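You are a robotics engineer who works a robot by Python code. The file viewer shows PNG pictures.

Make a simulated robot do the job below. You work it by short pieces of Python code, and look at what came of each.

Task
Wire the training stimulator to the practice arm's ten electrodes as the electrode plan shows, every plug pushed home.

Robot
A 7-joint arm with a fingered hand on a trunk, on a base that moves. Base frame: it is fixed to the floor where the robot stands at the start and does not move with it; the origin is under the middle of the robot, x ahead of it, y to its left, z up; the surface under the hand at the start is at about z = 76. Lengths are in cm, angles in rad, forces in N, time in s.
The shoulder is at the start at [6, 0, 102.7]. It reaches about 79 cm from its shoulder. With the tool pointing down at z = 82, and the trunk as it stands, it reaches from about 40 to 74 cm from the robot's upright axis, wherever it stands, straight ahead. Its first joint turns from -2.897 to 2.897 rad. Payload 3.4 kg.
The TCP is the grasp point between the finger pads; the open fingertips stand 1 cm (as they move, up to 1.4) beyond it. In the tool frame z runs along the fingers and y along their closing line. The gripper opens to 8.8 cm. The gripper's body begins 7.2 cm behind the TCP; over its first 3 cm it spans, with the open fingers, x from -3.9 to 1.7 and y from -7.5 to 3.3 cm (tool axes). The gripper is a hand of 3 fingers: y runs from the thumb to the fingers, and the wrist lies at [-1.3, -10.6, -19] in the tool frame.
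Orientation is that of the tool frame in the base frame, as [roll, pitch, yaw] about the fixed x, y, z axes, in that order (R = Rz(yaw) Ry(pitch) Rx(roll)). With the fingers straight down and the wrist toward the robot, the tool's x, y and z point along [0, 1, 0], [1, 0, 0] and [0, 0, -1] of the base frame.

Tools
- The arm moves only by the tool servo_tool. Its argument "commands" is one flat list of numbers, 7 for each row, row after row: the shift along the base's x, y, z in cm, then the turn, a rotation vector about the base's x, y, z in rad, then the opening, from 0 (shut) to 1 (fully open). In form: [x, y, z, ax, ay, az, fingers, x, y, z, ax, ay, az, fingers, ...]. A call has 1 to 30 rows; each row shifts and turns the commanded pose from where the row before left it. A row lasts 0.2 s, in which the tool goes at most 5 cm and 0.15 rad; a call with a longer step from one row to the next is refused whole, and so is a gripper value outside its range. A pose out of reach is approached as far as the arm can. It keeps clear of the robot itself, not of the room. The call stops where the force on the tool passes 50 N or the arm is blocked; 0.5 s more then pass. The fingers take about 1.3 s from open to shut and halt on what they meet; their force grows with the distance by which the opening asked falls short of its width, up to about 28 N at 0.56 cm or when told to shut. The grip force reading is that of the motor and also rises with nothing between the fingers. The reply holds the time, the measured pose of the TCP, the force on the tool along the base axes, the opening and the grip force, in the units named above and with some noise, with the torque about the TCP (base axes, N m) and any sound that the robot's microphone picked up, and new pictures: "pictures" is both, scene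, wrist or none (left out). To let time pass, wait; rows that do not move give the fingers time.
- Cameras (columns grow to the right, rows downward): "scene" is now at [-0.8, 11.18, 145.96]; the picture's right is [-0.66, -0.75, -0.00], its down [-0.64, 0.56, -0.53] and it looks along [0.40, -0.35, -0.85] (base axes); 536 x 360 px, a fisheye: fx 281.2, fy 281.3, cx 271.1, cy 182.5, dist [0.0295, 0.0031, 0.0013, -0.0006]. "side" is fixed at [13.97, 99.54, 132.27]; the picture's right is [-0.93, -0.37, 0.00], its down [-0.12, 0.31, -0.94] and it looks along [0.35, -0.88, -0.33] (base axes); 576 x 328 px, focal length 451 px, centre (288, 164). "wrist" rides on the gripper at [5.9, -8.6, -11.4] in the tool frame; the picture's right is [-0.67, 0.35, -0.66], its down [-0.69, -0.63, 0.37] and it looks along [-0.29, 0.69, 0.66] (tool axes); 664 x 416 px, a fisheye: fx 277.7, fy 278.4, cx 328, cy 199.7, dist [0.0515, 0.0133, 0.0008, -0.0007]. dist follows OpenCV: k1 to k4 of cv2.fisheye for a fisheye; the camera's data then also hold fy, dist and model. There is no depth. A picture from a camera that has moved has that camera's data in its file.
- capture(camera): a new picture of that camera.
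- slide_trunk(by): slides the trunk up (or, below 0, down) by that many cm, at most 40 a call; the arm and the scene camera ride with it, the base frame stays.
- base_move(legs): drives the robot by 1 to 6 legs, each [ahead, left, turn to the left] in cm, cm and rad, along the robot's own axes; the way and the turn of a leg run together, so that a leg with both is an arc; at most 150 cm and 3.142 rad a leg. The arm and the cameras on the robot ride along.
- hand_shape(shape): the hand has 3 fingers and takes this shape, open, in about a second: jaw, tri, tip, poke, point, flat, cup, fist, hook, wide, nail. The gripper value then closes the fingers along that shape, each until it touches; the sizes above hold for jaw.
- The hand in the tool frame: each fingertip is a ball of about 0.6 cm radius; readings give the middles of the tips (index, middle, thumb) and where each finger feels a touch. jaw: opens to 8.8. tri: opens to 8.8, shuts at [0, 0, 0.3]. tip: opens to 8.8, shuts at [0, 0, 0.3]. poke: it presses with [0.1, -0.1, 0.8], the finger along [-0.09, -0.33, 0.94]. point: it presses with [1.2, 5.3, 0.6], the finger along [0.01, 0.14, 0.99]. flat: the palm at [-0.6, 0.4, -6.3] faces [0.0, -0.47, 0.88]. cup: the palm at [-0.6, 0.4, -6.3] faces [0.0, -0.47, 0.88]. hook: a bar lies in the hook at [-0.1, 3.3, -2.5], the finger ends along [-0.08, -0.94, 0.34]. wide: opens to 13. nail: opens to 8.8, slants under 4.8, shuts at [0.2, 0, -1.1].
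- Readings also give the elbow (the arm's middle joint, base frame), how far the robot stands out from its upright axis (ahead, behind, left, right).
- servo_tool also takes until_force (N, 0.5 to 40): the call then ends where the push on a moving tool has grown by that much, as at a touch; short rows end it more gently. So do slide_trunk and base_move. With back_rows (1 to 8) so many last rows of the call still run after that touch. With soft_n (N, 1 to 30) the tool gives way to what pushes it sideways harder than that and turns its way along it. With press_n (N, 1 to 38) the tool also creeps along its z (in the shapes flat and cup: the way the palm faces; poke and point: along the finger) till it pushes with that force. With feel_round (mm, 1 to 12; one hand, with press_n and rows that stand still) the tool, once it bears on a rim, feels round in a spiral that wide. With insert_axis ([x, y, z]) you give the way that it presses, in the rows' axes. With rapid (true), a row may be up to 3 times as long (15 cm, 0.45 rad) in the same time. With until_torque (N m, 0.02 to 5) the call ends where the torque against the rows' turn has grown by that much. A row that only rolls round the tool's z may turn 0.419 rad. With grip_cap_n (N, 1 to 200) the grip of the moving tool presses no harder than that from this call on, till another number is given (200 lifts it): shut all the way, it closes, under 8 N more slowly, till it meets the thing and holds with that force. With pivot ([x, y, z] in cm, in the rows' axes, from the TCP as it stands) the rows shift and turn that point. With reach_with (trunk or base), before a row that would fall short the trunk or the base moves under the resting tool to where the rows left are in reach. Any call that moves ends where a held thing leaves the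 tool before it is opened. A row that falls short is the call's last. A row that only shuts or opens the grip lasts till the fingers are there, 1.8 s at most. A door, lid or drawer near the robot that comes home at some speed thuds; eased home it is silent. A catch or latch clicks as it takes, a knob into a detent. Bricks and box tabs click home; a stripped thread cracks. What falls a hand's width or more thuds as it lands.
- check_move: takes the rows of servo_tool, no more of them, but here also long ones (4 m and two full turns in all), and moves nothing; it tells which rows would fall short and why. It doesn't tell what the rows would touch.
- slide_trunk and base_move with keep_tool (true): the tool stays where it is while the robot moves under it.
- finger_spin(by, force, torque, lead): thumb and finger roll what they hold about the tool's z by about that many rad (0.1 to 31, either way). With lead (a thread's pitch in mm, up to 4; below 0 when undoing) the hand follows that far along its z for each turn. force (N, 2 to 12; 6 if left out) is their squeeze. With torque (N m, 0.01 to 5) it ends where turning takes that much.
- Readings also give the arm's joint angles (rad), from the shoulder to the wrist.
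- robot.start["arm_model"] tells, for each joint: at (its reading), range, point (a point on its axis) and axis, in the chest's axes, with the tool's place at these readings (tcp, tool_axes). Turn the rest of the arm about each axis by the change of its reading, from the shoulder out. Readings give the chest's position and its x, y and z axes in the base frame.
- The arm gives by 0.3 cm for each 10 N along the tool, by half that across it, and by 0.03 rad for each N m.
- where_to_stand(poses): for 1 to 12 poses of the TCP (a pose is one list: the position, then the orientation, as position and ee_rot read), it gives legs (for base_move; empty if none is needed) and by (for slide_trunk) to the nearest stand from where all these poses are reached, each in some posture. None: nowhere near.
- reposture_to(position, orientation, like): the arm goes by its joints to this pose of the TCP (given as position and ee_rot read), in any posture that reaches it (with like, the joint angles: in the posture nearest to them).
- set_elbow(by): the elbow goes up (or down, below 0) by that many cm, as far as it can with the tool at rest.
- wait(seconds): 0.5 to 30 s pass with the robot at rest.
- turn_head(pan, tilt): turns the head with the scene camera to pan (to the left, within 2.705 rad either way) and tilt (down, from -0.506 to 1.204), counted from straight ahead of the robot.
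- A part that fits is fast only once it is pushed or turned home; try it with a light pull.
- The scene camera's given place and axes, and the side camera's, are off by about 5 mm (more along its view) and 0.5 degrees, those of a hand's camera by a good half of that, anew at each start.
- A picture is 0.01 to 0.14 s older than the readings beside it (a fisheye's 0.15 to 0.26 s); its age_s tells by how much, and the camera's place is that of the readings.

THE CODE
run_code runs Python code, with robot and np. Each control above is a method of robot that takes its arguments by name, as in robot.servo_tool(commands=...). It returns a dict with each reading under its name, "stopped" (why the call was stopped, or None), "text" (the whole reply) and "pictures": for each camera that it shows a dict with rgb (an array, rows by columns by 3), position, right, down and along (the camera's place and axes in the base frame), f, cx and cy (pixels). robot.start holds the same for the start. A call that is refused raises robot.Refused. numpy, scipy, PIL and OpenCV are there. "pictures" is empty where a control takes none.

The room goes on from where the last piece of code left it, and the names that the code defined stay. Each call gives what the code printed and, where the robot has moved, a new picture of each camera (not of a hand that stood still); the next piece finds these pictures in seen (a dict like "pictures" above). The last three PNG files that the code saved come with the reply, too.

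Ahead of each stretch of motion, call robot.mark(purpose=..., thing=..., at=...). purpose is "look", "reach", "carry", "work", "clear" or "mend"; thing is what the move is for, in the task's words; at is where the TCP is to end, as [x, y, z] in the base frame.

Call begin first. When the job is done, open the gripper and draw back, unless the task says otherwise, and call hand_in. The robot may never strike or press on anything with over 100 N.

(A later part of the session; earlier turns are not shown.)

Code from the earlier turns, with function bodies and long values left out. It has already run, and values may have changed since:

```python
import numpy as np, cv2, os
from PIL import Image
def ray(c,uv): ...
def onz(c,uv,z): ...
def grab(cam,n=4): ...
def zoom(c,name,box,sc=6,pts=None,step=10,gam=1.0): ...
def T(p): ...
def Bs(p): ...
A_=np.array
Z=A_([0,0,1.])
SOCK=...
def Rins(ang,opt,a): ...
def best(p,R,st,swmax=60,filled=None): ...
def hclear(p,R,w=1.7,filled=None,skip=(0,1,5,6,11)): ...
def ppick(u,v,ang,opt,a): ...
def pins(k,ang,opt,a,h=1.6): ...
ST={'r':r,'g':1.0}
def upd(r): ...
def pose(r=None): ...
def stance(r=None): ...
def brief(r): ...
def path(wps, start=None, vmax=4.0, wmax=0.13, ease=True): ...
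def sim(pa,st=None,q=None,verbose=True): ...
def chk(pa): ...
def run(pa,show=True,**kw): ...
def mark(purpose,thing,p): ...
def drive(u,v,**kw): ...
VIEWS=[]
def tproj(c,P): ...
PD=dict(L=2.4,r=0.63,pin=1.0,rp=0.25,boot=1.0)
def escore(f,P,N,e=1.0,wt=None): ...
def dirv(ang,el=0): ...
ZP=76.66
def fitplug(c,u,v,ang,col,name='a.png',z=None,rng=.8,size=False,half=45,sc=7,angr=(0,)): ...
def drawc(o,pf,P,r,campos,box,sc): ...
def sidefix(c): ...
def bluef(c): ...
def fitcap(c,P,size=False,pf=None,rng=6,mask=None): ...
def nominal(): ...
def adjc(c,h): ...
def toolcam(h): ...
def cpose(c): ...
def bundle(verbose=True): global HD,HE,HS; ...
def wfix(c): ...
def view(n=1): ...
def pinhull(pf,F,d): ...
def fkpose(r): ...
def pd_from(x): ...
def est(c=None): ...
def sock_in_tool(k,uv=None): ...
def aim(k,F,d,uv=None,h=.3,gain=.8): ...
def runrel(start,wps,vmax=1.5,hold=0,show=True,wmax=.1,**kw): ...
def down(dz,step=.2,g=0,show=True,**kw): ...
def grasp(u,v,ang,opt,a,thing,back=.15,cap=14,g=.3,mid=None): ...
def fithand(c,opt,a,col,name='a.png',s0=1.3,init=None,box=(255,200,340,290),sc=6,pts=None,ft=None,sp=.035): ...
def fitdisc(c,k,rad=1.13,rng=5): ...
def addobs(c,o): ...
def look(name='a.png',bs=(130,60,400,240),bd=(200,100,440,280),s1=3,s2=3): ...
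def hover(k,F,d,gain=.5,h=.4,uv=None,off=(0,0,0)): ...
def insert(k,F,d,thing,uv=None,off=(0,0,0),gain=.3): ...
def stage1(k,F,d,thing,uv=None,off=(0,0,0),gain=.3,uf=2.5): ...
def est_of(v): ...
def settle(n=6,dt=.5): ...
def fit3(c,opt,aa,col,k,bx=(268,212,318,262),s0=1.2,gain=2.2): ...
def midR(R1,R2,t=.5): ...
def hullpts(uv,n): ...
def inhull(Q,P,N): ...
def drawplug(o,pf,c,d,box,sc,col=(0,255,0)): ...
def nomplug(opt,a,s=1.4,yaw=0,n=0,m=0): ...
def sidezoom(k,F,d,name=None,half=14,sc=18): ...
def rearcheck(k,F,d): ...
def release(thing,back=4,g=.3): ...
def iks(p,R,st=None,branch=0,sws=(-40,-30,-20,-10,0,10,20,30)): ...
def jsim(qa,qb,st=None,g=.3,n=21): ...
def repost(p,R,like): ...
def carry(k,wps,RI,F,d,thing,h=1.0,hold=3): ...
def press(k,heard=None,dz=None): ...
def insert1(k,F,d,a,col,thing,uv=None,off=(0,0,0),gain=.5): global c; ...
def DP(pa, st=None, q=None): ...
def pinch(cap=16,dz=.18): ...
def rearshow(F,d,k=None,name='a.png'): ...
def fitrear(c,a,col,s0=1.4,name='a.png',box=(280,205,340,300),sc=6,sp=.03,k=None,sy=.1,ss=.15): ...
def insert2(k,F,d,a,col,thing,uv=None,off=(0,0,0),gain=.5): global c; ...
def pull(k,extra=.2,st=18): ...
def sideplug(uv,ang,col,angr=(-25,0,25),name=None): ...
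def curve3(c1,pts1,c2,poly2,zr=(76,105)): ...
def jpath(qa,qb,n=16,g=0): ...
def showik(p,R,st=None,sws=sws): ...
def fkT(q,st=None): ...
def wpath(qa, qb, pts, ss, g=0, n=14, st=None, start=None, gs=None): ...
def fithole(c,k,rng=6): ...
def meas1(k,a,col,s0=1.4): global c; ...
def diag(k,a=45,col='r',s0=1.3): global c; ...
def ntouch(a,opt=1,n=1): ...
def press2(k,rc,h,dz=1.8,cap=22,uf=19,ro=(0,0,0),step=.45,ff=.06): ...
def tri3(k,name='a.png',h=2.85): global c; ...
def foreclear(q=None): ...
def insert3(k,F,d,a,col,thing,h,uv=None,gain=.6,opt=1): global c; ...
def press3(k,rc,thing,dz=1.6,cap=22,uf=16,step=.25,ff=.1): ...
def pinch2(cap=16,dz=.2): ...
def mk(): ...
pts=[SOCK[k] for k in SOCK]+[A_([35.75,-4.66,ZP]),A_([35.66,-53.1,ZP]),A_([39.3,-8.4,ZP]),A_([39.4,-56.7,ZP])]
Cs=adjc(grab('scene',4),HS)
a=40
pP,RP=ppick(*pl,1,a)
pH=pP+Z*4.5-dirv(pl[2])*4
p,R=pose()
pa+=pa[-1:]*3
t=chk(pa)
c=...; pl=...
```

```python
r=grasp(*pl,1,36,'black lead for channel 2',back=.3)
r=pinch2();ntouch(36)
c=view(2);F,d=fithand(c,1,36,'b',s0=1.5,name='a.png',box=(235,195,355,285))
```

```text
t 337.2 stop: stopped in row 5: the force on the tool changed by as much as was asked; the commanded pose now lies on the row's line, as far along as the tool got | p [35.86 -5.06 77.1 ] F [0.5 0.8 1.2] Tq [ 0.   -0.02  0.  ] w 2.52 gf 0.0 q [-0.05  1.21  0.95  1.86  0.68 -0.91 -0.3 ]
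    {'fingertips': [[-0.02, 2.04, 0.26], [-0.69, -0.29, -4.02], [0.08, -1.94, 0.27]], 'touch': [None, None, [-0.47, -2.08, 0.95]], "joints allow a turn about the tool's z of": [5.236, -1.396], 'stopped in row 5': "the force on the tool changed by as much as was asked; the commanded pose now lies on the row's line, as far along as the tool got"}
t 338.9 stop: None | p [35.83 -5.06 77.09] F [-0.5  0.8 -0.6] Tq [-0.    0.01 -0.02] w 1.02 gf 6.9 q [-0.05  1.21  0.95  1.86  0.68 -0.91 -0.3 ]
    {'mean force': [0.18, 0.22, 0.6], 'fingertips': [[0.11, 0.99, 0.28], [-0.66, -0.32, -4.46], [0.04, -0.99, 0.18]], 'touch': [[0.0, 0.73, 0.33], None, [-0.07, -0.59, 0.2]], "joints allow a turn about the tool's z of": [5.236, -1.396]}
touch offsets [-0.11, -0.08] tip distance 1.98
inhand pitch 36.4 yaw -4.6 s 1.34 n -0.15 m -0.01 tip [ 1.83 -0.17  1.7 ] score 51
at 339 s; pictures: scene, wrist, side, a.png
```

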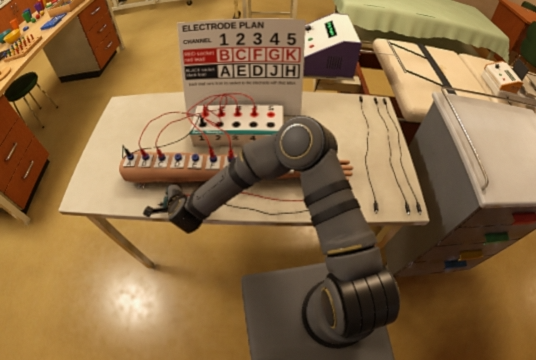

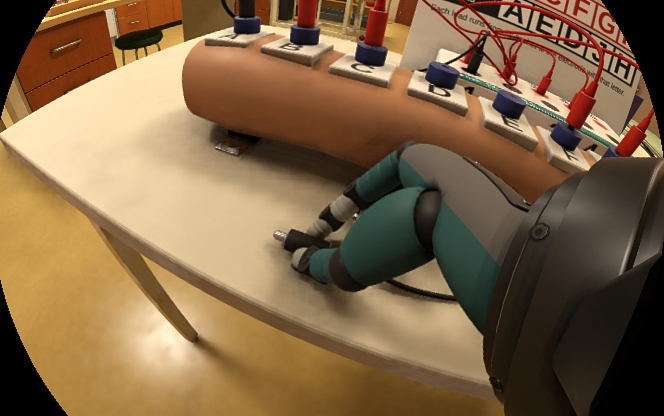

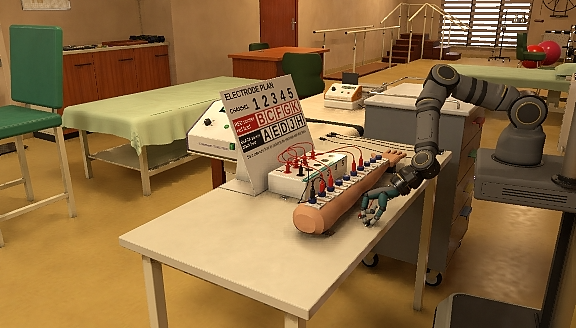

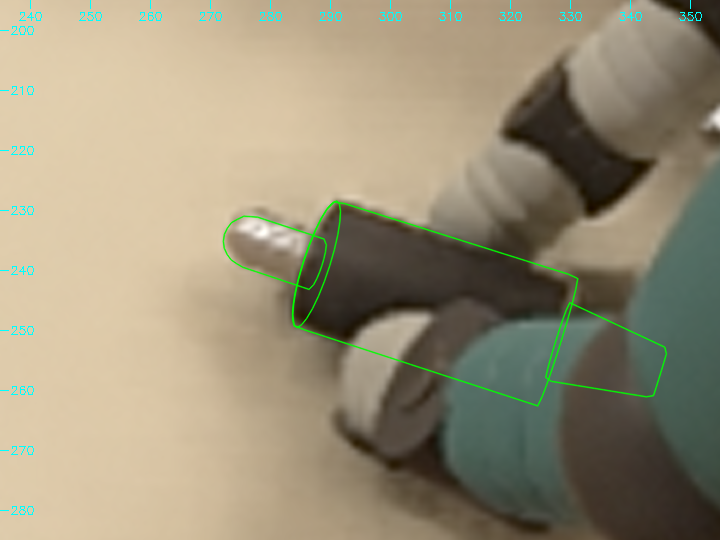

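```python
Fn,dn=nomplug(1,36,1.35);p,R=pose()
for h in (5,15,25):
    RI=Rins(h,1,36);pI=SOCK['E']+Z*1-RI@(Fn+dn*PD['pin']);print(h,hclear(pI-2*Z,RI));showik(pI,RI,sws=(0,30,50,70))
    wps=[(p+Z*.3,R,0),(p+A_([0,-1,7]),midR(R,RI,.1),0),(A_([41,-11,93.]),midR(R,RI,.65),0)]
    pa=path(wps+[(pI+Z*5,RI,0),(pI,RI,0)]);q=sim(pa);t=chk(pa);print(DP(pa))
```

```text
5 (np.float64(1.6), 5)
  b 0 sw 50 [ 0.42  0.99  1.16  2.   -2.66  0.57  0.71] m 0.20
  b 0 sw 70 [ 0.53  1.29  1.36  2.   -2.56  0.71  0.31] m 0.30
  b 1 sw 0 [-0.55  0.51  0.    2.   -0.25 -0.46 -1.  ] m 0.57
  b 1 sw 30 [ 0.2   0.72  0.86  2.    0.26 -0.47 -1.92] m 0.57
  b 1 sw 50 [ 0.42  0.99  1.16  2.    0.48 -0.57 -2.43] m 0.57
  b 1 sw 70 [ 0.53  1.29  1.36  2.    0.58 -0.71 -2.83] m 0.18
  n=18 margin 0.53 dq 0.17 hand 3.1 (row 0) forearm 13.4 wristR 36 sw 20..50 qend [ 0.1   0.65  0.73  2.    0.16 -0.45 -1.74]
  check: every row is in reach
(np.float64(0.53), array([-1.66,  1.5 , -1.47,  2.  , -0.52, -1.02,  0.58]))
15 (np.float64(1.6), 5)
  b 0 sw 0 [-0.46  0.52  0.    1.98  2.43  0.53  2.44] m 0.43
  b 0 sw 70 [ 0.6   1.29  1.36  1.98 -2.48  0.48  0.12] m 0.39
  b 1 sw 0 [-0.46  0.52  0.    1.98 -0.71 -0.53 -0.7 ] m 0.58
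  b 1 sw 30 [ 0.27  0.73  0.85  1.98 -0.24 -0.33 -1.59] m 0.58
  b 1 sw 50 [ 0.5   0.99  1.15  1.98  0.34 -0.34 -2.42] m 0.58
  n=19 margin 0.50 dq 0.17 hand 2.8 (row 18) forearm 12.1 wristR 35 sw 20..50 qend [ 0.3   0.75  0.89  1.98 -0.18 -0.32 -1.67]
  check: every row is in reach
(np.float64(0.5), array([-1.56,  1.55, -1.5 ,  1.98, -0.48, -1.26,  0.49]))
25 (np.float64(1.3), 2)
  b 0 sw 0 [-0.38  0.56  0.    1.93  2.05  0.63  2.64] m 0.36
  b 0 sw 30 [0.32 0.75 0.82 1.93 2.1  0.28 2.21] m 0.64
  b 0 sw 70 [ 0.65  1.29  1.35  1.93 -2.12  0.26 -0.34] m 0.64
  b 1 sw 0 [-0.38  0.56  0.    1.93 -1.09 -0.63 -0.5 ] m 0.64
  b 1 sw 30 [ 0.32  0.75  0.82  1.93 -1.04 -0.28 -0.93] m 0.64
  b 1 sw 50 [ 0.54  1.    1.13  1.93 -0.08 -0.11 -2.14] m 0.64
  b 1 sw 70 [ 0.65  1.29  1.35  1.93  1.02 -0.26  2.8 ] m 0.20
  n=20 margin 0.47 dq 0.20 hand 2.3 (row 19) forearm 11.0 wristR 35 sw 24..50 qend [ 0.49  0.92  1.06  1.93 -0.6  -0.14 -1.54]
  check: every row is in reach
(np.float64(0.47), array([-1.45,  1.55, -1.5 ,  1.93, -0.48, -1.47,  0.38]))
at 339 s; pictures: scene, wrist, side
```

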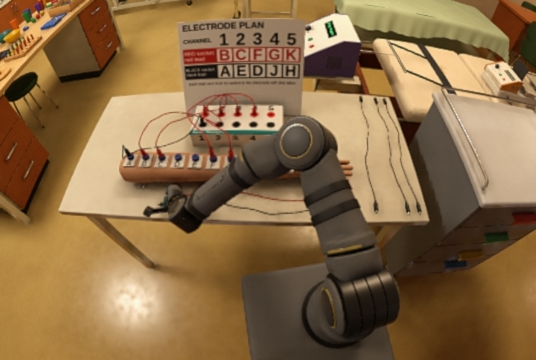

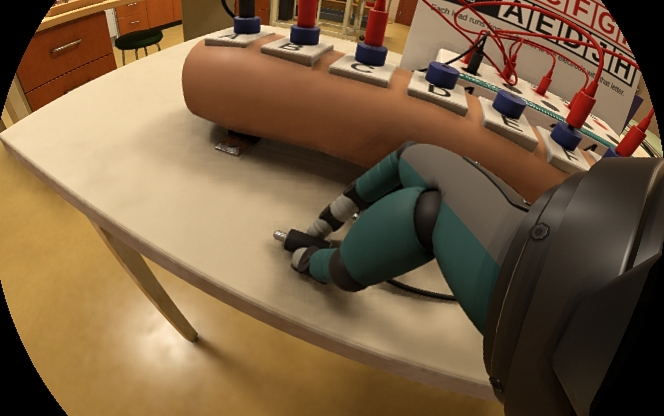

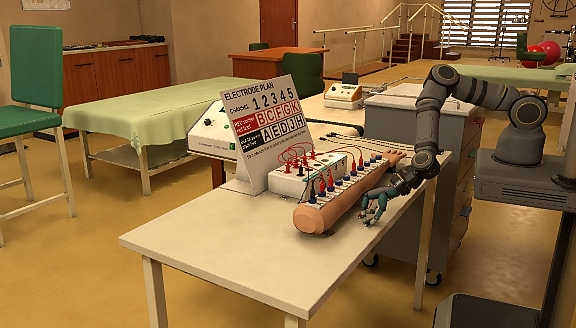

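```python
def carry(k,wps,RI,F,d,thing,h=1.0,hold=3,up=7):
    pI=SOCK[k]+Z*h-RI@(F+d*PD['pin'])
    pa=path(wps+[(pI+Z*up,RI,0),(pI,RI,0)]);pa+=pa[-1:]*hold;q=sim(pa);t=chk(pa);print('  home clear',hclear(pI-Z*(h+1),RI))
    if not t.startswith('every'):return None
    mark('carry',thing,pI-Z*(h+1));return run(pa)
RI=Rins(8,1,36)
wps=[(p+Z*.3,R,0),(p+A_([0,-2,6]),midR(R,RI,.1),0),(A_([40.5,-12,90.]),midR(R,RI,.65),0)]
r=carry('E',wps,RI,Fn,dn,'black plug to electrode E',up=3)
if r is not None:
    settle();F,d,uv=meas1('E',36,'b',1.35)
```

```text
n=21 margin 0.46 dq 0.16 hand 3.1 (row 0) forearm 13.0 wristR 35 sw 20..50 qend [ 0.08  0.63  0.68  2.   -0.02 -0.41 -1.58]
  check: every row is in reach
  home clear (np.float64(1.6), 5)
t 343.4 stop: None | p [ 46.84 -14.27  88.35] F [-0.7 -0.   0. ] Tq [-0.02 -0.01  0.  ] w 0.98 gf 7.2 q [ 0.11  0.65  0.71  2.    0.   -0.43 -1.64]
    {'mean force': [0.03, 0.39, -0.06], 'fingertips': [[-0.06, 1.15, 0.33], [-0.67, -0.19, -4.92], [0.15, -0.95, 0.2]], 'touch': [[-0.02, 0.74, 0.33], None, [0.12, -0.61, 0.2]], "joints allow a turn about the tool's z of": [6.283, -3.316]}
settled after 3 [-0.06  1.15  0.33] [ 0.11 -0.95  0.21]
socket (array([-2.5,  2.8]), np.float64(0.28))
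inhand pitch 35.6 yaw 1.0 s 1.37 n -0.19 m -0.02 tip [1.81 0.15 1.78] score 50
sock px pred [262.6 224.3] seen [261.9 225.5] shift [ 0.05 -0.06 -0.01]
tip-socket [0.11 0.12 0.79] lean deg 0.8
at 345 s; pictures: scene, wrist, side, b.png
```

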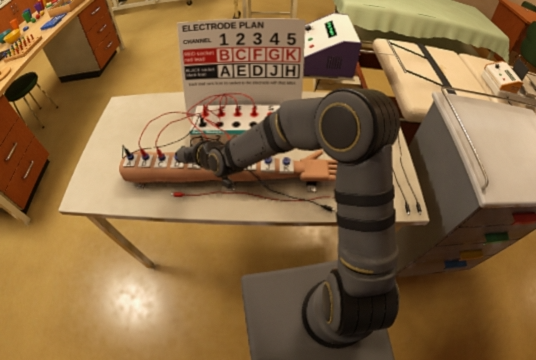

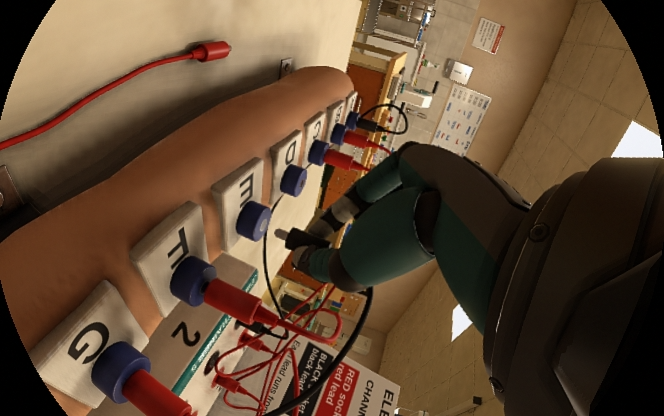

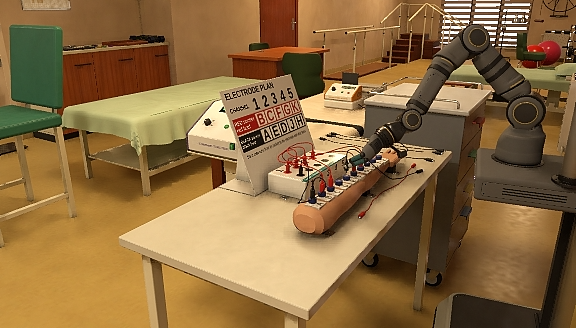

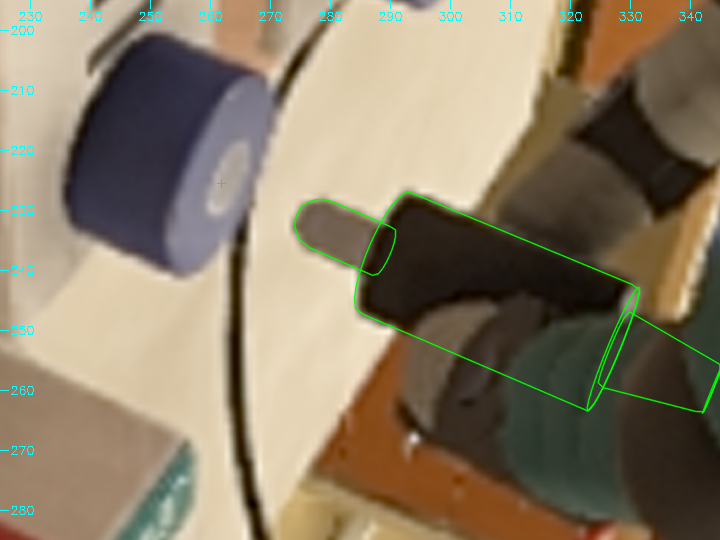

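```python
uv=A_([262.7,224.8])
ok=insert3('E',F,d,36,'b','black plug into electrode E',8,uv=uv,gain=.4);brief(ST['r'])
if not ok:diag('E',36,'b',1.3)
```

```text
sock px pred [262.6 224.3] seen [262.7 224.8] shift [ 0.02 -0.01  0.02]
tip-socket [0.14 0.07 0.77] lean deg 0.8
stage1 depth 0.21 F [ 0.2  0.2 -0.3] None stopped xy err [-0.03  0.09] tip shift [[0.08, -0.16, 0.02], [0.0, 0.0, 0.0]]
inhand pitch 37.0 yaw 0.6 s 1.26 n -0.19 m -0.01 tip [1.72 0.07 1.76] score 44
change of lean 1.5 dir [ 0.023  0.01  -1.   ]
press depth 0.78 F [-0.4 -0.5  5.4] heard None gf 21.8 stopped [[0.11, 0.98, 0.33], [-0.16, -0.79, 0.09]]
t 349.3 stop: stopped in row 7: the force on the tool changed by as much as was asked; the commanded pose now lies on the row's line, as far along as the tool got | p [ 46.78 -14.28  86.84] F [-0.4 -0.5  5.4] Tq [ 0.03 -0.    0.  ] w 0.91 gf 21.8 q [ 0.09  0.7   0.69  2.   -0.01 -0.48 -1.65]
    {'fingertips': [[0.11, 0.98, 0.33], [-0.67, -0.19, -4.92], [-0.16, -0.79, 0.09]], 'touch': [[0.05, 0.82, 0.31], None, [0.03, -0.52, 0.26]], "joints allow a turn about the tool's z of": [6.283, -3.491], 'stopped in row 7': "the force on the tool changed by as much as was asked; the commanded pose now lies on the row's line, as far along as the tool got"}
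inhand pitch 36.9 yaw -4.1 s 1.14 n -0.17 m -0.02 tip [ 1.54 -0.04  1.6 ] score 32
dir world [ 0.042 -0.066 -0.997] front [ 0.06 -0.    0.51] tip [ 0.1  -0.06 -0.44]
pinch mid - S [-0.16  0.04  1.64] index [-0.26  0.92  1.46] thumb [-0.05 -0.84  1.82]
at 349 s; pictures: scene, wrist, side, a.png, b.png
```

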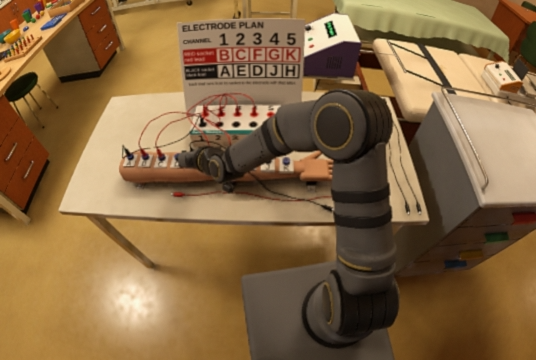

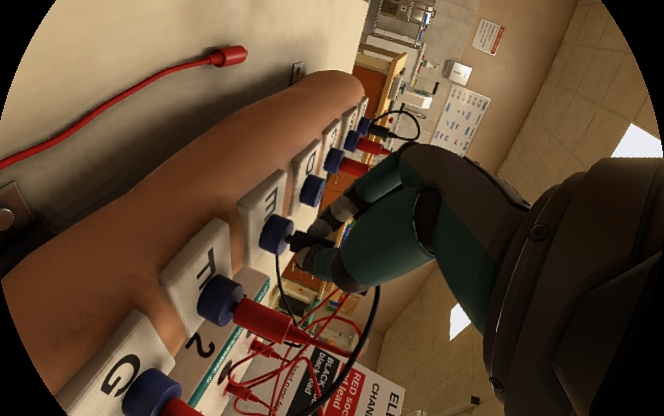

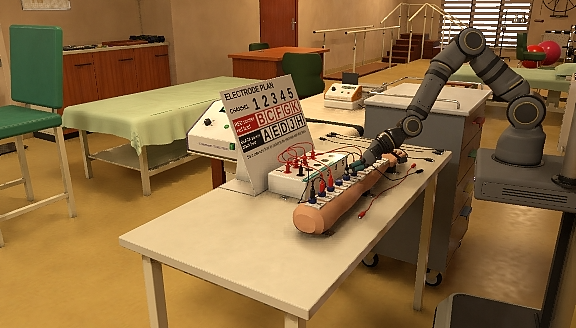

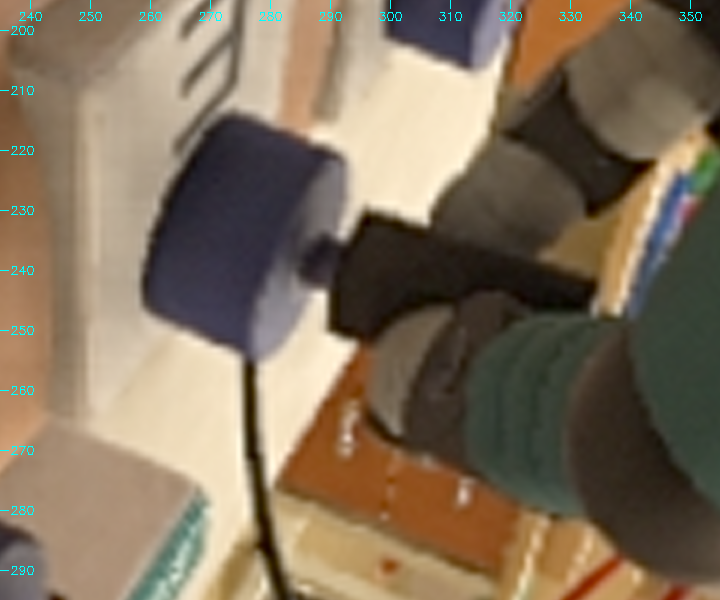

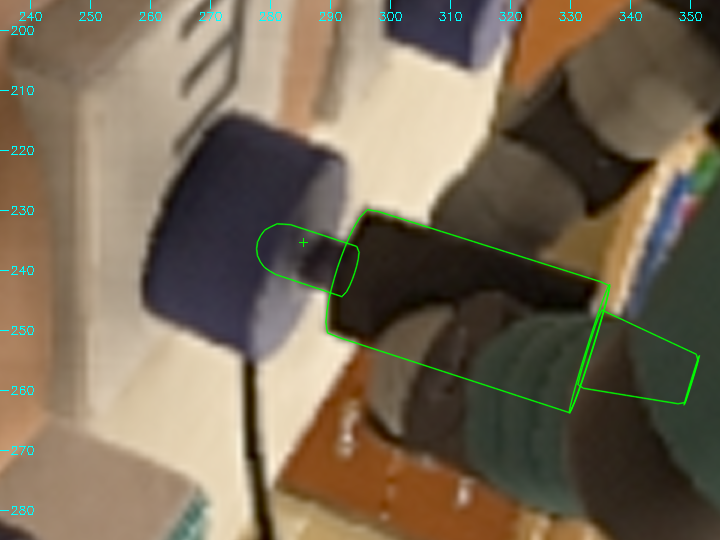

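```python
def upright(k,a,col,h,sy=-.22,sh_=.08,roll=.06,s0=1.15):
    mark('work','plug into '+k,est()[0]-Z*.5);sh=Bs(dirv(h+90)*sy+dirv(h)*sh_);ro=Bs(dirv(h)*roll)
    r=upd(robot.servo_tool(commands=(list(sh/2)+list(ro/2)+[0])*2+[0,0,0,0,0,0,0]*2));brief(r)
    F2,d2,S=diag(k,a,col,s0);return pose()[1]@d2
dw=upright('E',36,'b',8)
```

```text
t 350.3 stop: None | p [ 46.88 -14.56  86.9 ] F [-1.3  0.2  4.8] Tq [-0.03 -0.01 -0.01] w 0.92 gf 21.4 q [ 0.16  0.74  0.74  2.02 -0.1  -0.5  -1.59]
    {'mean force': [-0.86, 0.33, 4.45], 'fingertips': [[-0.01, 1.01, 0.3], [-0.67, -0.19, -4.92], [0.17, -0.79, 0.1]], 'touch': [[0.09, 0.7, 0.29], None, [0.13, -0.48, 0.31]], "joints allow a turn about the tool's z of": [6.283, -3.665]}
inhand pitch 36.6 yaw 3.3 s 1.16 n -0.17 m -0.04 tip [1.67 0.23 1.59] score 30
dir world [ 0.003  0.112 -0.994] front [ 0.05 -0.07  0.51] tip [ 0.05  0.04 -0.43]
pinch mid - S [-0.13 -0.22  1.66] index [-0.12  0.69  1.72] thumb [-0.13 -1.12  1.59]
at 350 s; pictures: scene, wrist, side, b.png
```

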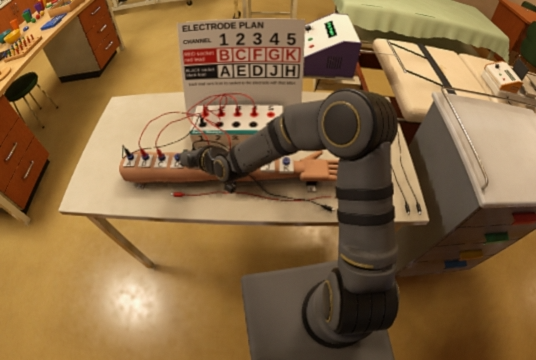

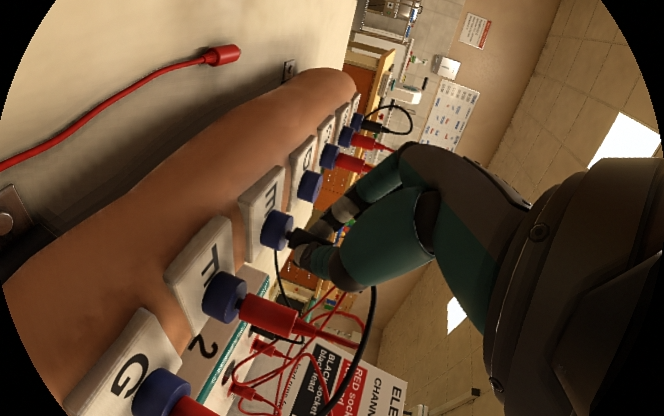

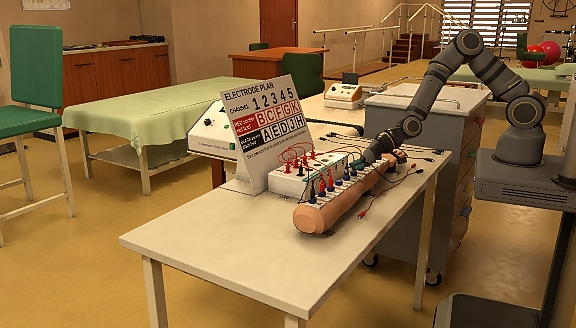

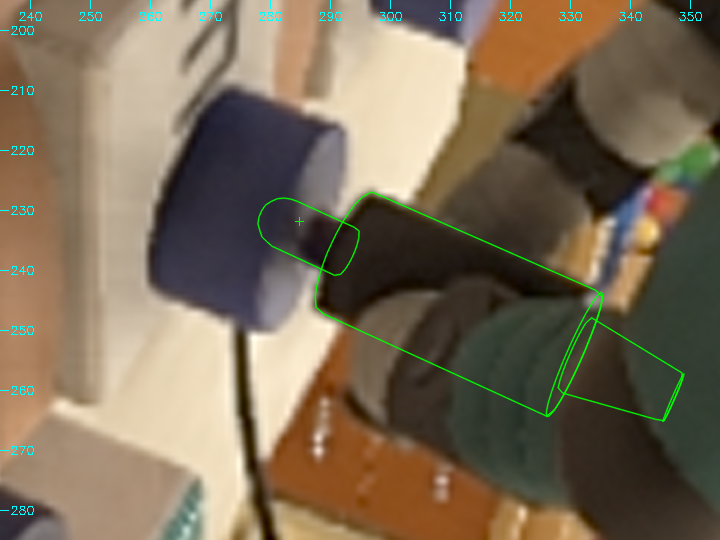

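```python
ok=press3('E',dirv(98)*.08,'black plug into electrode E',dz=1.4,cap=24,uf=15,ff=0);brief(ST['r'])
if not ok:diag('E',36,'b',1.0)
else: c=view(1);Image.fromarray(zoom(c,None,(235,195,355,295),6,gam=.65)).save('a.png')
```

```text
press depth 1.38 F [-4.  -1.  18.9] heard snap gf 23.7  [[-0.01, 1.01, 0.3], [-0.25, -0.74, 0.05]]
pull n=1 depth 1.24 F [-2.2  0.7 -4. ] mean [-2.13, 0.6, -2.17] None
HOLDS
t 353.8 stop: None | p [ 46.92 -14.37  86.29] F [-2.2  0.7 -4. ] Tq [-0.   -0.04 -0.03] w 0.87 gf 24.2 q [ 0.15  0.74  0.73  2.02 -0.1  -0.51 -1.58]
    {'mean force': [-2.13, 0.6, -2.17], 'fingertips': [[0.09, 1.0, 0.27], [-0.67, -0.19, -4.92], [-0.13, -0.8, 0.17]], 'touch': [[0.09, 0.75, 0.38], None, [-0.14, -0.52, 0.13]], "joints allow a turn about the tool's z of": [6.283, -3.665]}
at 354 s; pictures: scene, wrist, side, a.png
```

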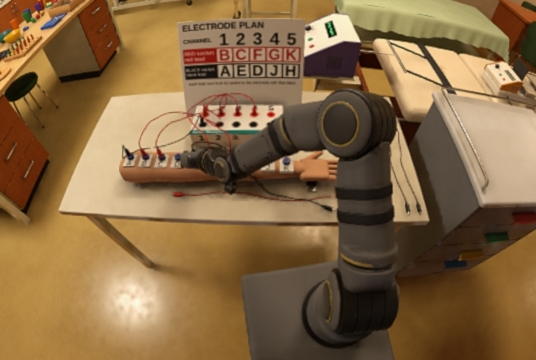

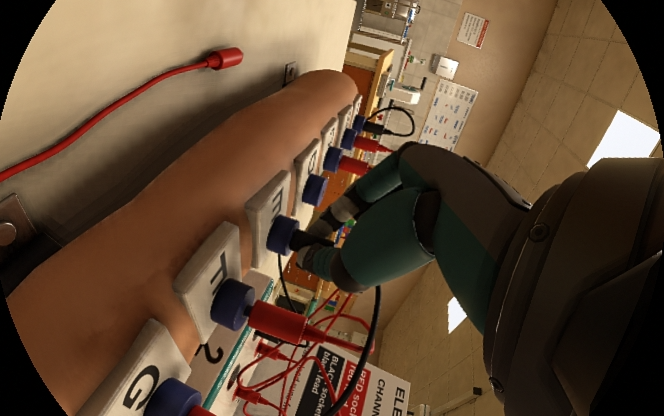

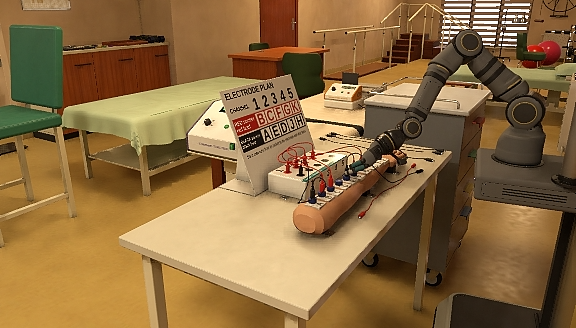

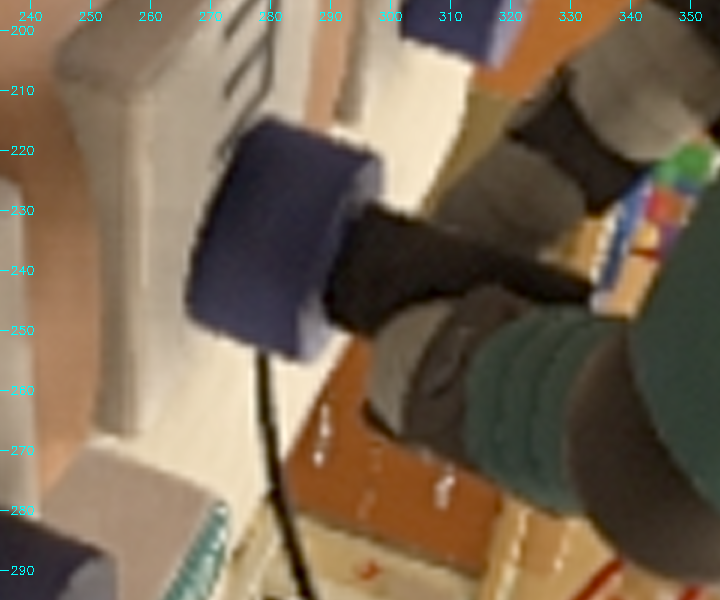

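```python
def sceneplug(uv,ang,col,angr=(-30,-15,0,15,30),name=None):
    Cs=adjc(grab('scene',4),HS);P=T(onz(Cs,uv,ZP));return fitplug(Cs,P[0],P[1],ang,col,name=name,rng=.8,angr=angr,half=14,sc=16)
pl=sceneplug((327,208),-110,'b',name='a.png')
for a in (30,36,42):
    pP,RP=ppick(*pl,1,a);print(a,hclear(pP,RP),best(pP,RP,stance(),swmax=80))
pP,RP=ppick(*pl,1,38);showik(pP,RP)
for h in (0,15,30,45):
    pI,RI=pins('b2',h,1,38);print('b2',h,hclear(pI,RI));showik(pI,RI,sws=(-30,0,30,60))
look('b.png',bs=(160,80,380,230),bd=(260,125,440,230),s1=4,s2=5)
```

```text
plug [ 35.65 -52.2 ] ang -116.6 [] score 0.50
30 (np.float64(1.2), 13) (np.float64(0.5548664992283725), array([ 0.106,  0.939,  0.   ,  1.557, -0.043,  1.452, -2.413]))
36 (np.float64(0.5), 13) (np.float64(0.4912705081660764), array([-0.001,  1.   , -0.101,  1.493, -0.008,  1.516, -2.38 ]))
42 (np.float64(-0.4), 13) (np.float64(0.42239444166492746), array([-0.092,  1.072, -0.192,  1.424,  0.025,  1.585, -2.35 ]))
  b 0 sw -60 [-0.62  1.39 -1.02  1.47  0.72  1.74 -2.89] m 0.11
  b 0 sw -45 [-0.5   1.24 -0.81  1.47  0.53  1.65 -2.76] m 0.24
  b 0 sw -30 [-0.35  1.12 -0.57  1.47  0.33  1.58 -2.62] m 0.39
  b 0 sw -15 [-0.15  1.05 -0.29  1.47  0.12  1.54 -2.46] m 0.46
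  b 0 sw 0 [ 0.07  1.02  0.    1.47 -0.09  1.54 -2.3 ] m 0.47
  b 0 sw 15 [ 0.28  1.05  0.29  1.47 -0.3   1.57 -2.14] m 0.43
  b 0 sw 30 [ 0.48  1.12  0.57  1.47 -0.5   1.64 -1.99] m 0.37
  b 0 sw 45 [ 0.64  1.24  0.81  1.47 -0.69  1.73 -1.86] m 0.28
  b 0 sw 60 [ 0.75  1.39  1.02  1.47 -0.88  1.84 -1.74] m 0.17
  b 1 sw -60 [-0.62  1.39 -1.02  1.47 -2.42 -1.74  0.25] m 0.27
  b 1 sw -45 [-0.5   1.24 -0.81  1.47 -2.61 -1.65  0.38] m 0.25
  b 1 sw 30 [ 0.48  1.12  0.57  1.47  2.64 -1.64  1.15] m 0.22
  b 1 sw 45 [ 0.64  1.24  0.81  1.47  2.45 -1.73  1.28] m 0.28
  b 1 sw 60 [ 0.75  1.39  1.02  1.47  2.27 -1.84  1.4 ] m 0.17
b2 0 (np.float64(0.5), 17)
  b 0 sw 0 [-0.28  0.9   0.    1.45  2.29  0.36  2.68] m 0.33
  b 0 sw 60 [ 0.41  1.3   1.1   1.45 -2.36  0.29  0.15] m 0.50
  b 1 sw -30 [-0.72  1.02 -0.62  1.45 -0.84 -0.6  -0.01] m 1.04
  b 1 sw 0 [-0.28  0.9   0.    1.45 -0.85 -0.36 -0.47] m 1.12
  b 1 sw 30 [ 0.15  1.02  0.62  1.45 -0.23 -0.17 -1.54] m 1.04
b2 15 (np.float64(2.0), 0)
  b 0 sw 60 [ 0.45  1.32  1.09  1.34 -0.58  0.15 -1.79] m 0.73
  b 1 sw -30 [-0.59  1.06 -0.6   1.34 -1.08 -0.86  0.02] m 1.00
  b 1 sw 0 [-0.19  0.96  0.    1.34 -1.41 -0.58 -0.12] m 1.10
  b 1 sw 30 [ 0.2   1.06  0.6   1.34 -1.89 -0.28 -0.07] m 0.97
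  b 1 sw 60 [ 0.45  1.32  1.09  1.34  2.56 -0.15  1.35] m 0.30
b2 30 (np.float64(2.0), 0)
  b 0 sw 60 [ 0.41  1.38  1.07  1.12 -0.02  0.51 -2.49] m 0.51
  b 1 sw -30 [-0.44  1.16 -0.57  1.12 -1.29 -1.09  0.05] m 0.90
  b 1 sw 0 [-0.12  1.07  0.    1.12 -1.74 -0.84  0.04] m 0.99
  b 1 sw 30 [ 0.2   1.16  0.57  1.12 -2.33 -0.61  0.21] m 0.54
b2 45 (np.float64(2.0), 0)
  b 0 sw 30 [ 0.12  1.35  0.54  0.7   0.62  1.02 -2.85] m 0.15
  b 0 sw 60 [ 0.25  1.48  1.04  0.7   0.02  0.97 -2.67] m 0.33
  b 1 sw -30 [-0.27  1.35 -0.54  0.7  -1.46 -1.31  0.15] m 0.67
  b 1 sw 0 [-0.08  1.29  0.    0.7  -1.97 -1.15  0.17] m 0.67
  b 1 sw 30 [ 0.12  1.35  0.54  0.7  -2.52 -1.02  0.29] m 0.34
at 354 s; pictures: a.png, b.png
```

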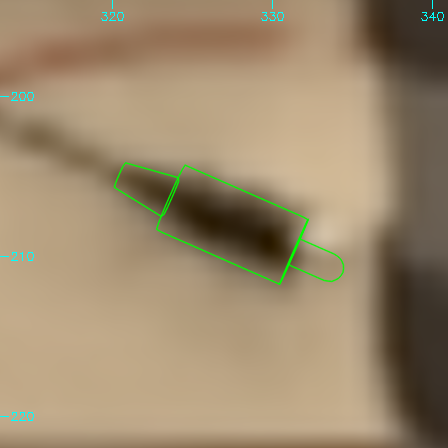

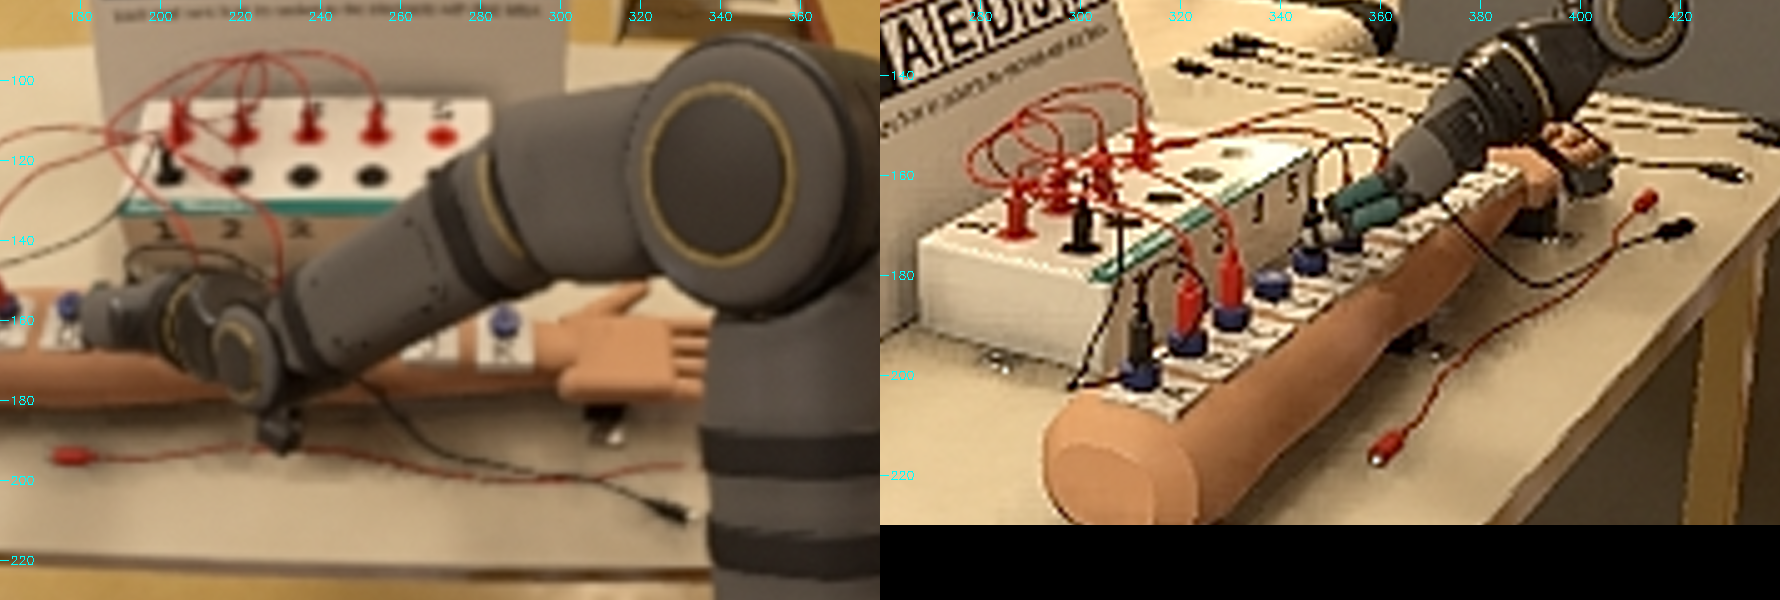

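```python
Cs=adjc(grab('scene',8),HS);D=adjc(grab('side',8),HD);pts=[SOCK[k] for k in('b1','b2','b3','r1','r2')]
o1=zoom(Cs,None,(180,88,250,138),12,pts=tproj(Cs,pts),step=10,gam=.85);o2=zoom(D,None,(272,135,342,185),12,pts=tproj(D,pts),step=10,gam=.8)
Image.fromarray(np.hstack([o1,o2])).save('a.png')
ims=[]
for i,v in enumerate(VIEWS):
    p_,R_=pose(v['r'])
    if v['r']['t']>285: 
        cc=wfix(v);uv=tproj(cc,SOCK['b2'])[0];print(i,v['r']['t'],p_.round(0),uv.round(0))
```

```text
107 291.6 [ 67. -30.  86.] [323.  84.]
108 293.8 [ 67. -30.  85.] [339.  92.]
109 297.1 [ 67. -30.  84.] [347.  90.]
110 303.5 [70.  4. 81.] [647. 470.]
111 308.2 [70.  7. 77.] [739. 428.]
112 315.4 [ 47. -25.  89.] [256. 291.]
113 317.5 [ 47. -25.  87.] [265. 296.]
114 320.5 [ 47. -25.  87.] [271. 298.]
115 330.2 [ 40. -56. 104.] [242. 149.]
116 334.4 [36. -9. 81.] [471. 102.]
117 338.9 [36. -5. 77.] [512.  87.]
118 345.0 [ 47. -14.  88.] [213. 362.]
119 346.9 [ 47. -14.  87.] [220. 370.]
120 349.3 [ 47. -14.  87.] [225. 371.]
121 349.3 [ 47. -14.  87.] [225. 371.]
122 350.3 [ 47. -15.  87.] [228. 372.]
123 353.8 [ 47. -14.  86.] [234. 376.]
at 354 s; pictures: a.png
```

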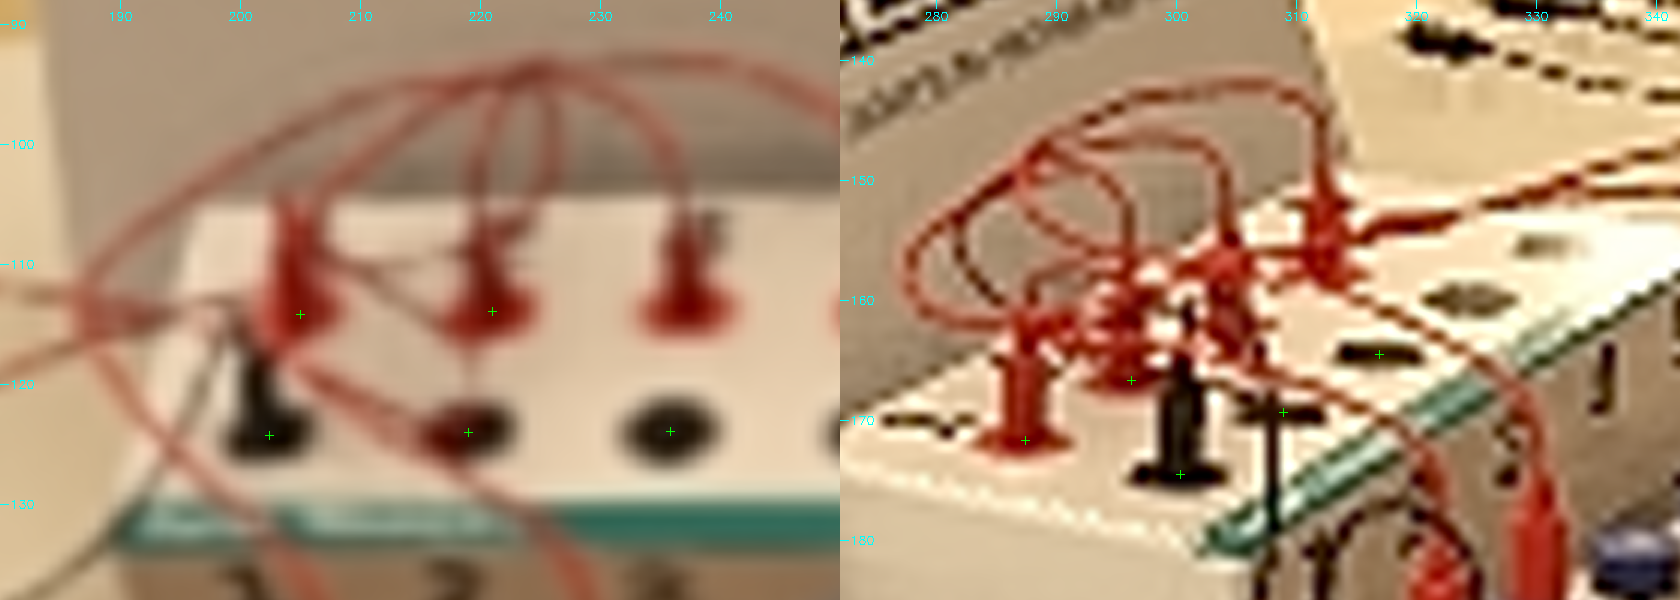

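```python
ims=[]
for i,half in ((107,45),(115,25),(116,35),(118,45)):
    cc=wfix(VIEWS[i]);uv=tproj(cc,SOCK['b2'])[0];bx=(int(uv[0]-half*.6),int(uv[1]-half),int(uv[0]+half*1.4),int(uv[1]+half))
    if i==116:bx=(int(uv[0]-half),int(uv[1]-half*1.5),int(uv[0]+half),int(uv[1]+half*.5))
    o=zoom(cc,None,bx,max(1,int(720/(2*half))),pts=tproj(cc,pts),step=10,gam=.8);ims.append(np.pad(o,((0,730-o.shape[0]),(0,730-o.shape[1]),(0,0))))
Image.fromarray(np.vstack([np.hstack(ims[:2]),np.hstack(ims[2:])])).save('a.png')
```

```text
at 354 s; pictures: a.png
```

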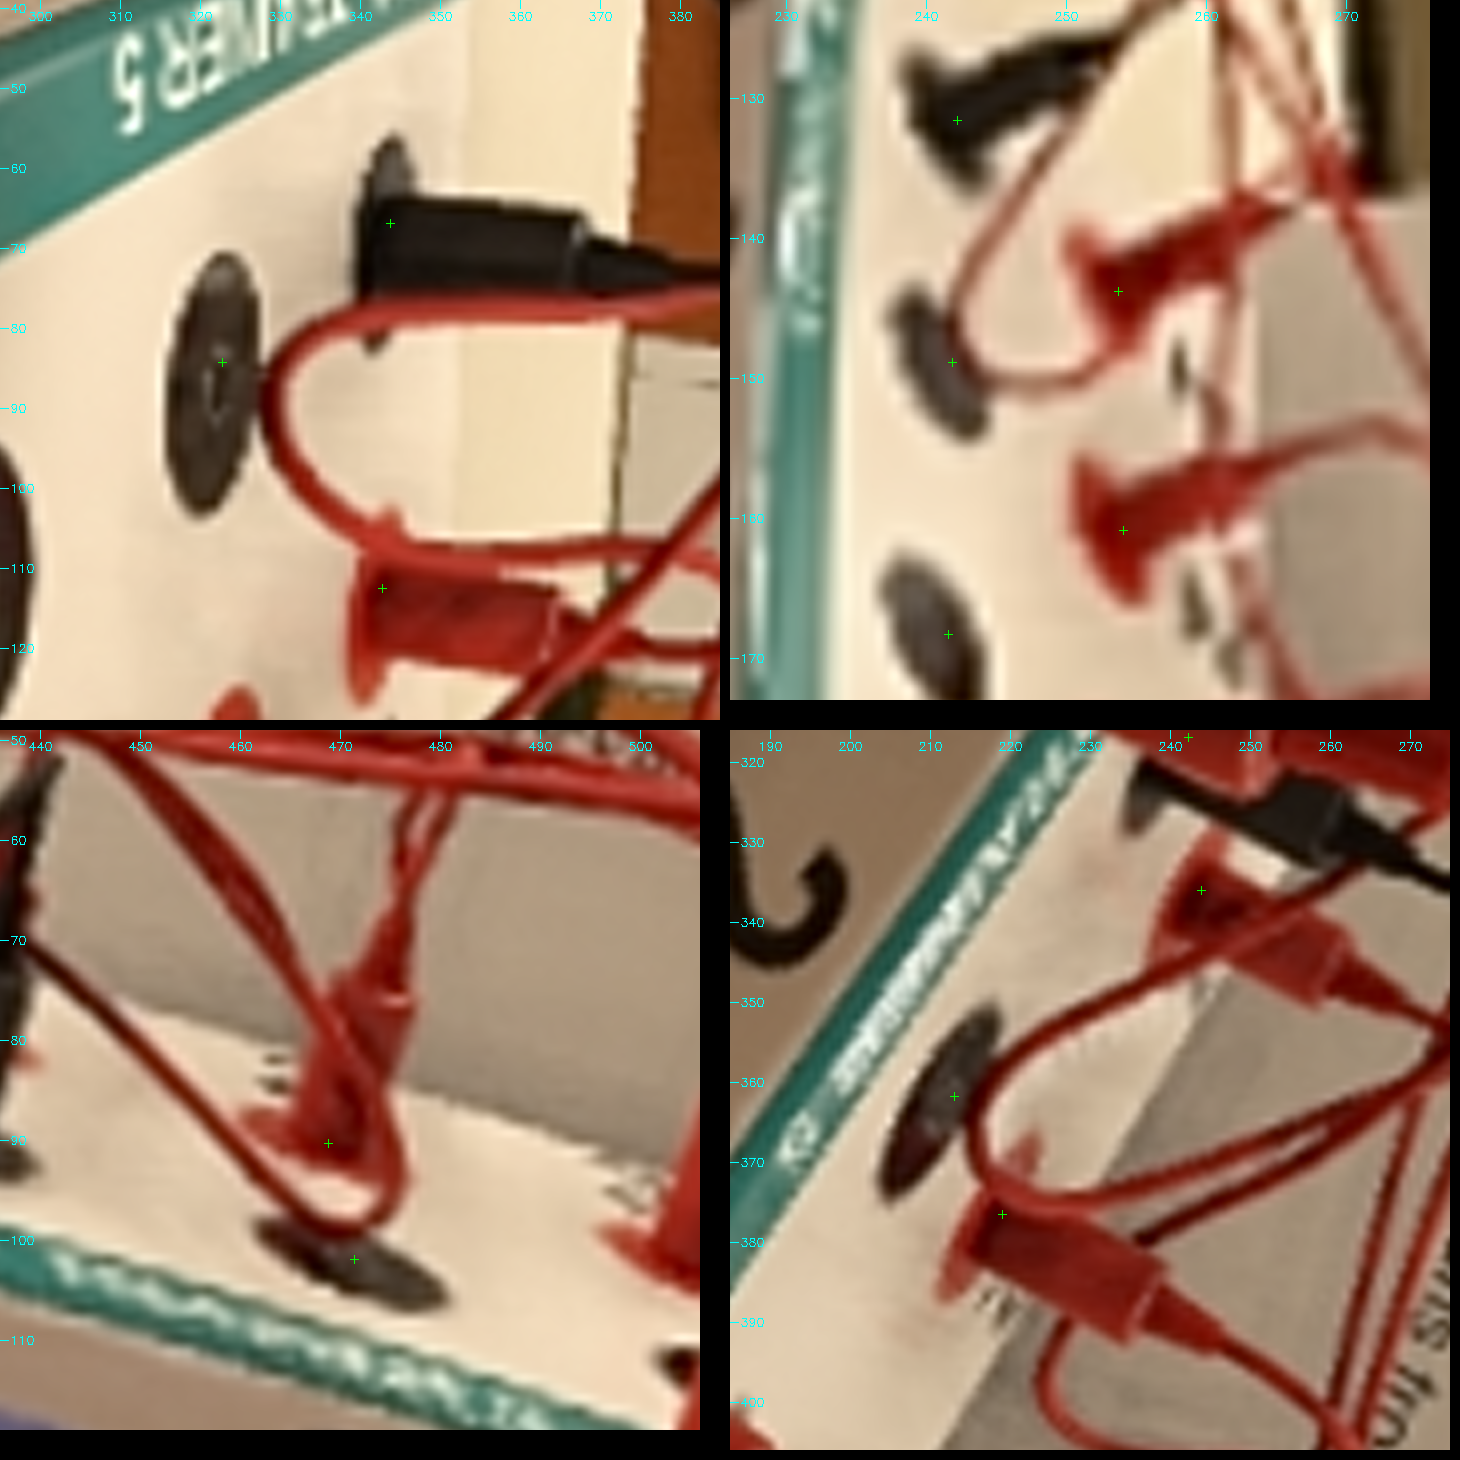

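```python
def shifted(i,seen):
    cc=wfix(VIEWS[i]);return cc,A_(seen)-tproj(cc,SOCK['b2'])[0]
c107,d107=shifted(107,(321.7,87.3));c116,d116=shifted(116,(470.9,102.4));c118,d118=shifted(118,(211.2,363.0));c115,d115=shifted(115,(241,149))
P107=A_([(384,76),(370,77),(355,78),(343,78.5),(335,80.5),(330,85),(329,90),(331,97),(336,103),(342,107),(350,109),(362,108.5),(375,107.5),(384,109)])-d107
P116=A_([(439,70),(447,77),(455,86),(462,93.5),(467,98),(471,99),(474.5,97.5),(476.3,93),(475,86),(471,80),(466,73),(460,64),(452,55)])-d116
P118=A_([(264,333),(252,339),(240,345),(228,351),(219,357),(215.5,364),(216.5,371),(221,375),(228,375.5),(240,373),(255,367),(272,359)])-d118
P115=A_([(255,125),(250,132),(245,140),(242.3,145),(242.7,148.5),(246,150.3),(250,150),(254,147.5)])-d115
from scipy.interpolate import CubicSpline
def dens(P):
    t=np.r_[0,np.cumsum(np.linalg.norm(np.diff(P,axis=0),axis=1))];return CubicSpline(t,P)(np.linspace(0,t[-1],300))
oth=[(c116,dens(P116)),(c118,dens(P118)),(c115,dens(P115))]
for uv in P107:
    t=np.linspace(10,25,400);P=T(c107['position']+np.outer(t,ray(c107,uv)));E=[np.linalg.norm(tproj(cc,P)[:,None]-dd[None],axis=2).min(1) for cc,dd in oth];e=E[0]+E[1]+np.minimum(E[2],2)
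    i=e.argmin();print((P[i]-SOCK['b2']).round(2),[round(float(x[i]),1) for x in E])
```

```text
[-0.82  2.3   4.46] [3.3, 0.3, 4.3]
[-0.96  1.    3.59] [4.5, 0.1, 4.1]
[-0.06  3.21  1.83] [0.3, 1.6, 0.2]
[-0.26  2.05  1.11] [0.5, 0.9, 0.6]
[-0.26  1.25  0.68] [0.2, 1.3, 0.2]
[0.09 1.02 0.33] [1.2, 0.1, 0.3]
[ 0.05 -0.3   0.72] [0.6, 0.3, 0.6]
[ 0.57 -0.39  0.91] [0.1, 0.2, 0.2]
[ 1.06 -0.29  1.29] [0.8, 0.1, 0.1]
[1.49 0.08 1.67] [1.6, 0.3, 0.0]
[1.81 0.64 2.18] [1.0, 0.1, 0.0]
[2.03 1.62 2.96] [0.8, 0.0, 5.1]
[2.25 2.82 3.84] [1.4, 0.7, 11.1]
[2.3  2.93 4.63] [3.2, 6.3, 14.4]
at 354 s; pictures: none, as the robot has not moved
```

```python
pl=(35.65,-52.2,-116.6);a=34;pP,RP=ppick(*pl,1,a);pH=pP+Z*4.5-dirv(pl[2])*4
p,R=pose()
def mk():
    wps=[(p-R[:,2]*4.5+Z*1.0,R,.3),(p-R[:,2]*7+Z*6,midR(R,RP,.15),.3),(A_([39,-33,96.]),midR(R,RP,.7),.3),(pH+Z*6,RP,.3),(pH,RP,.3)]
    pa=path(wps);return pa+pa[-1:]*3
pa=mk();q=sim(pa);t=chk(pa)
if t.startswith('every'):
    release('black plug in electrode E');pa=mk()
    mark('reach','other plug of the black lead in E',pP);r=run(pa)
    c=view(2);pl=fitplug(c,*pl,'b',angr=(-15,0,15),rng=1.2);print(foreclear())
```

```text
n=22 margin 0.22 dq 0.30 hand 1.6 (row 0) forearm 9.0 wristR 33 sw 20..30 qend [ 0.44  1.03  0.61  1.43 -0.4   1.7  -2.  ]
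  check: every row is in reach
released w 2.59 None None
t 360.4 stop: None | p [ 37.72 -48.69  81.66] F [ 0.3 -0.  -0.6] Tq [-0.01 -0.01  0.02] w 2.6 gf 0.0 q [ 0.53  1.1   0.76  1.43 -0.51  1.75 -1.92]
    {'mean force': [0.03, -0.12, -0.09], 'fingertips': [[-0.03, 1.95, 0.37], [-0.69, -0.24, -4.07], [-0.01, -1.99, 0.2]], "joints allow a turn about the tool's z of": [2.094, -1.222]}
plug [ 35.87 -52.4 ] ang -113.0 [] score 0.42
9.2
at 360 s; pictures: scene, wrist, side, a.png
```

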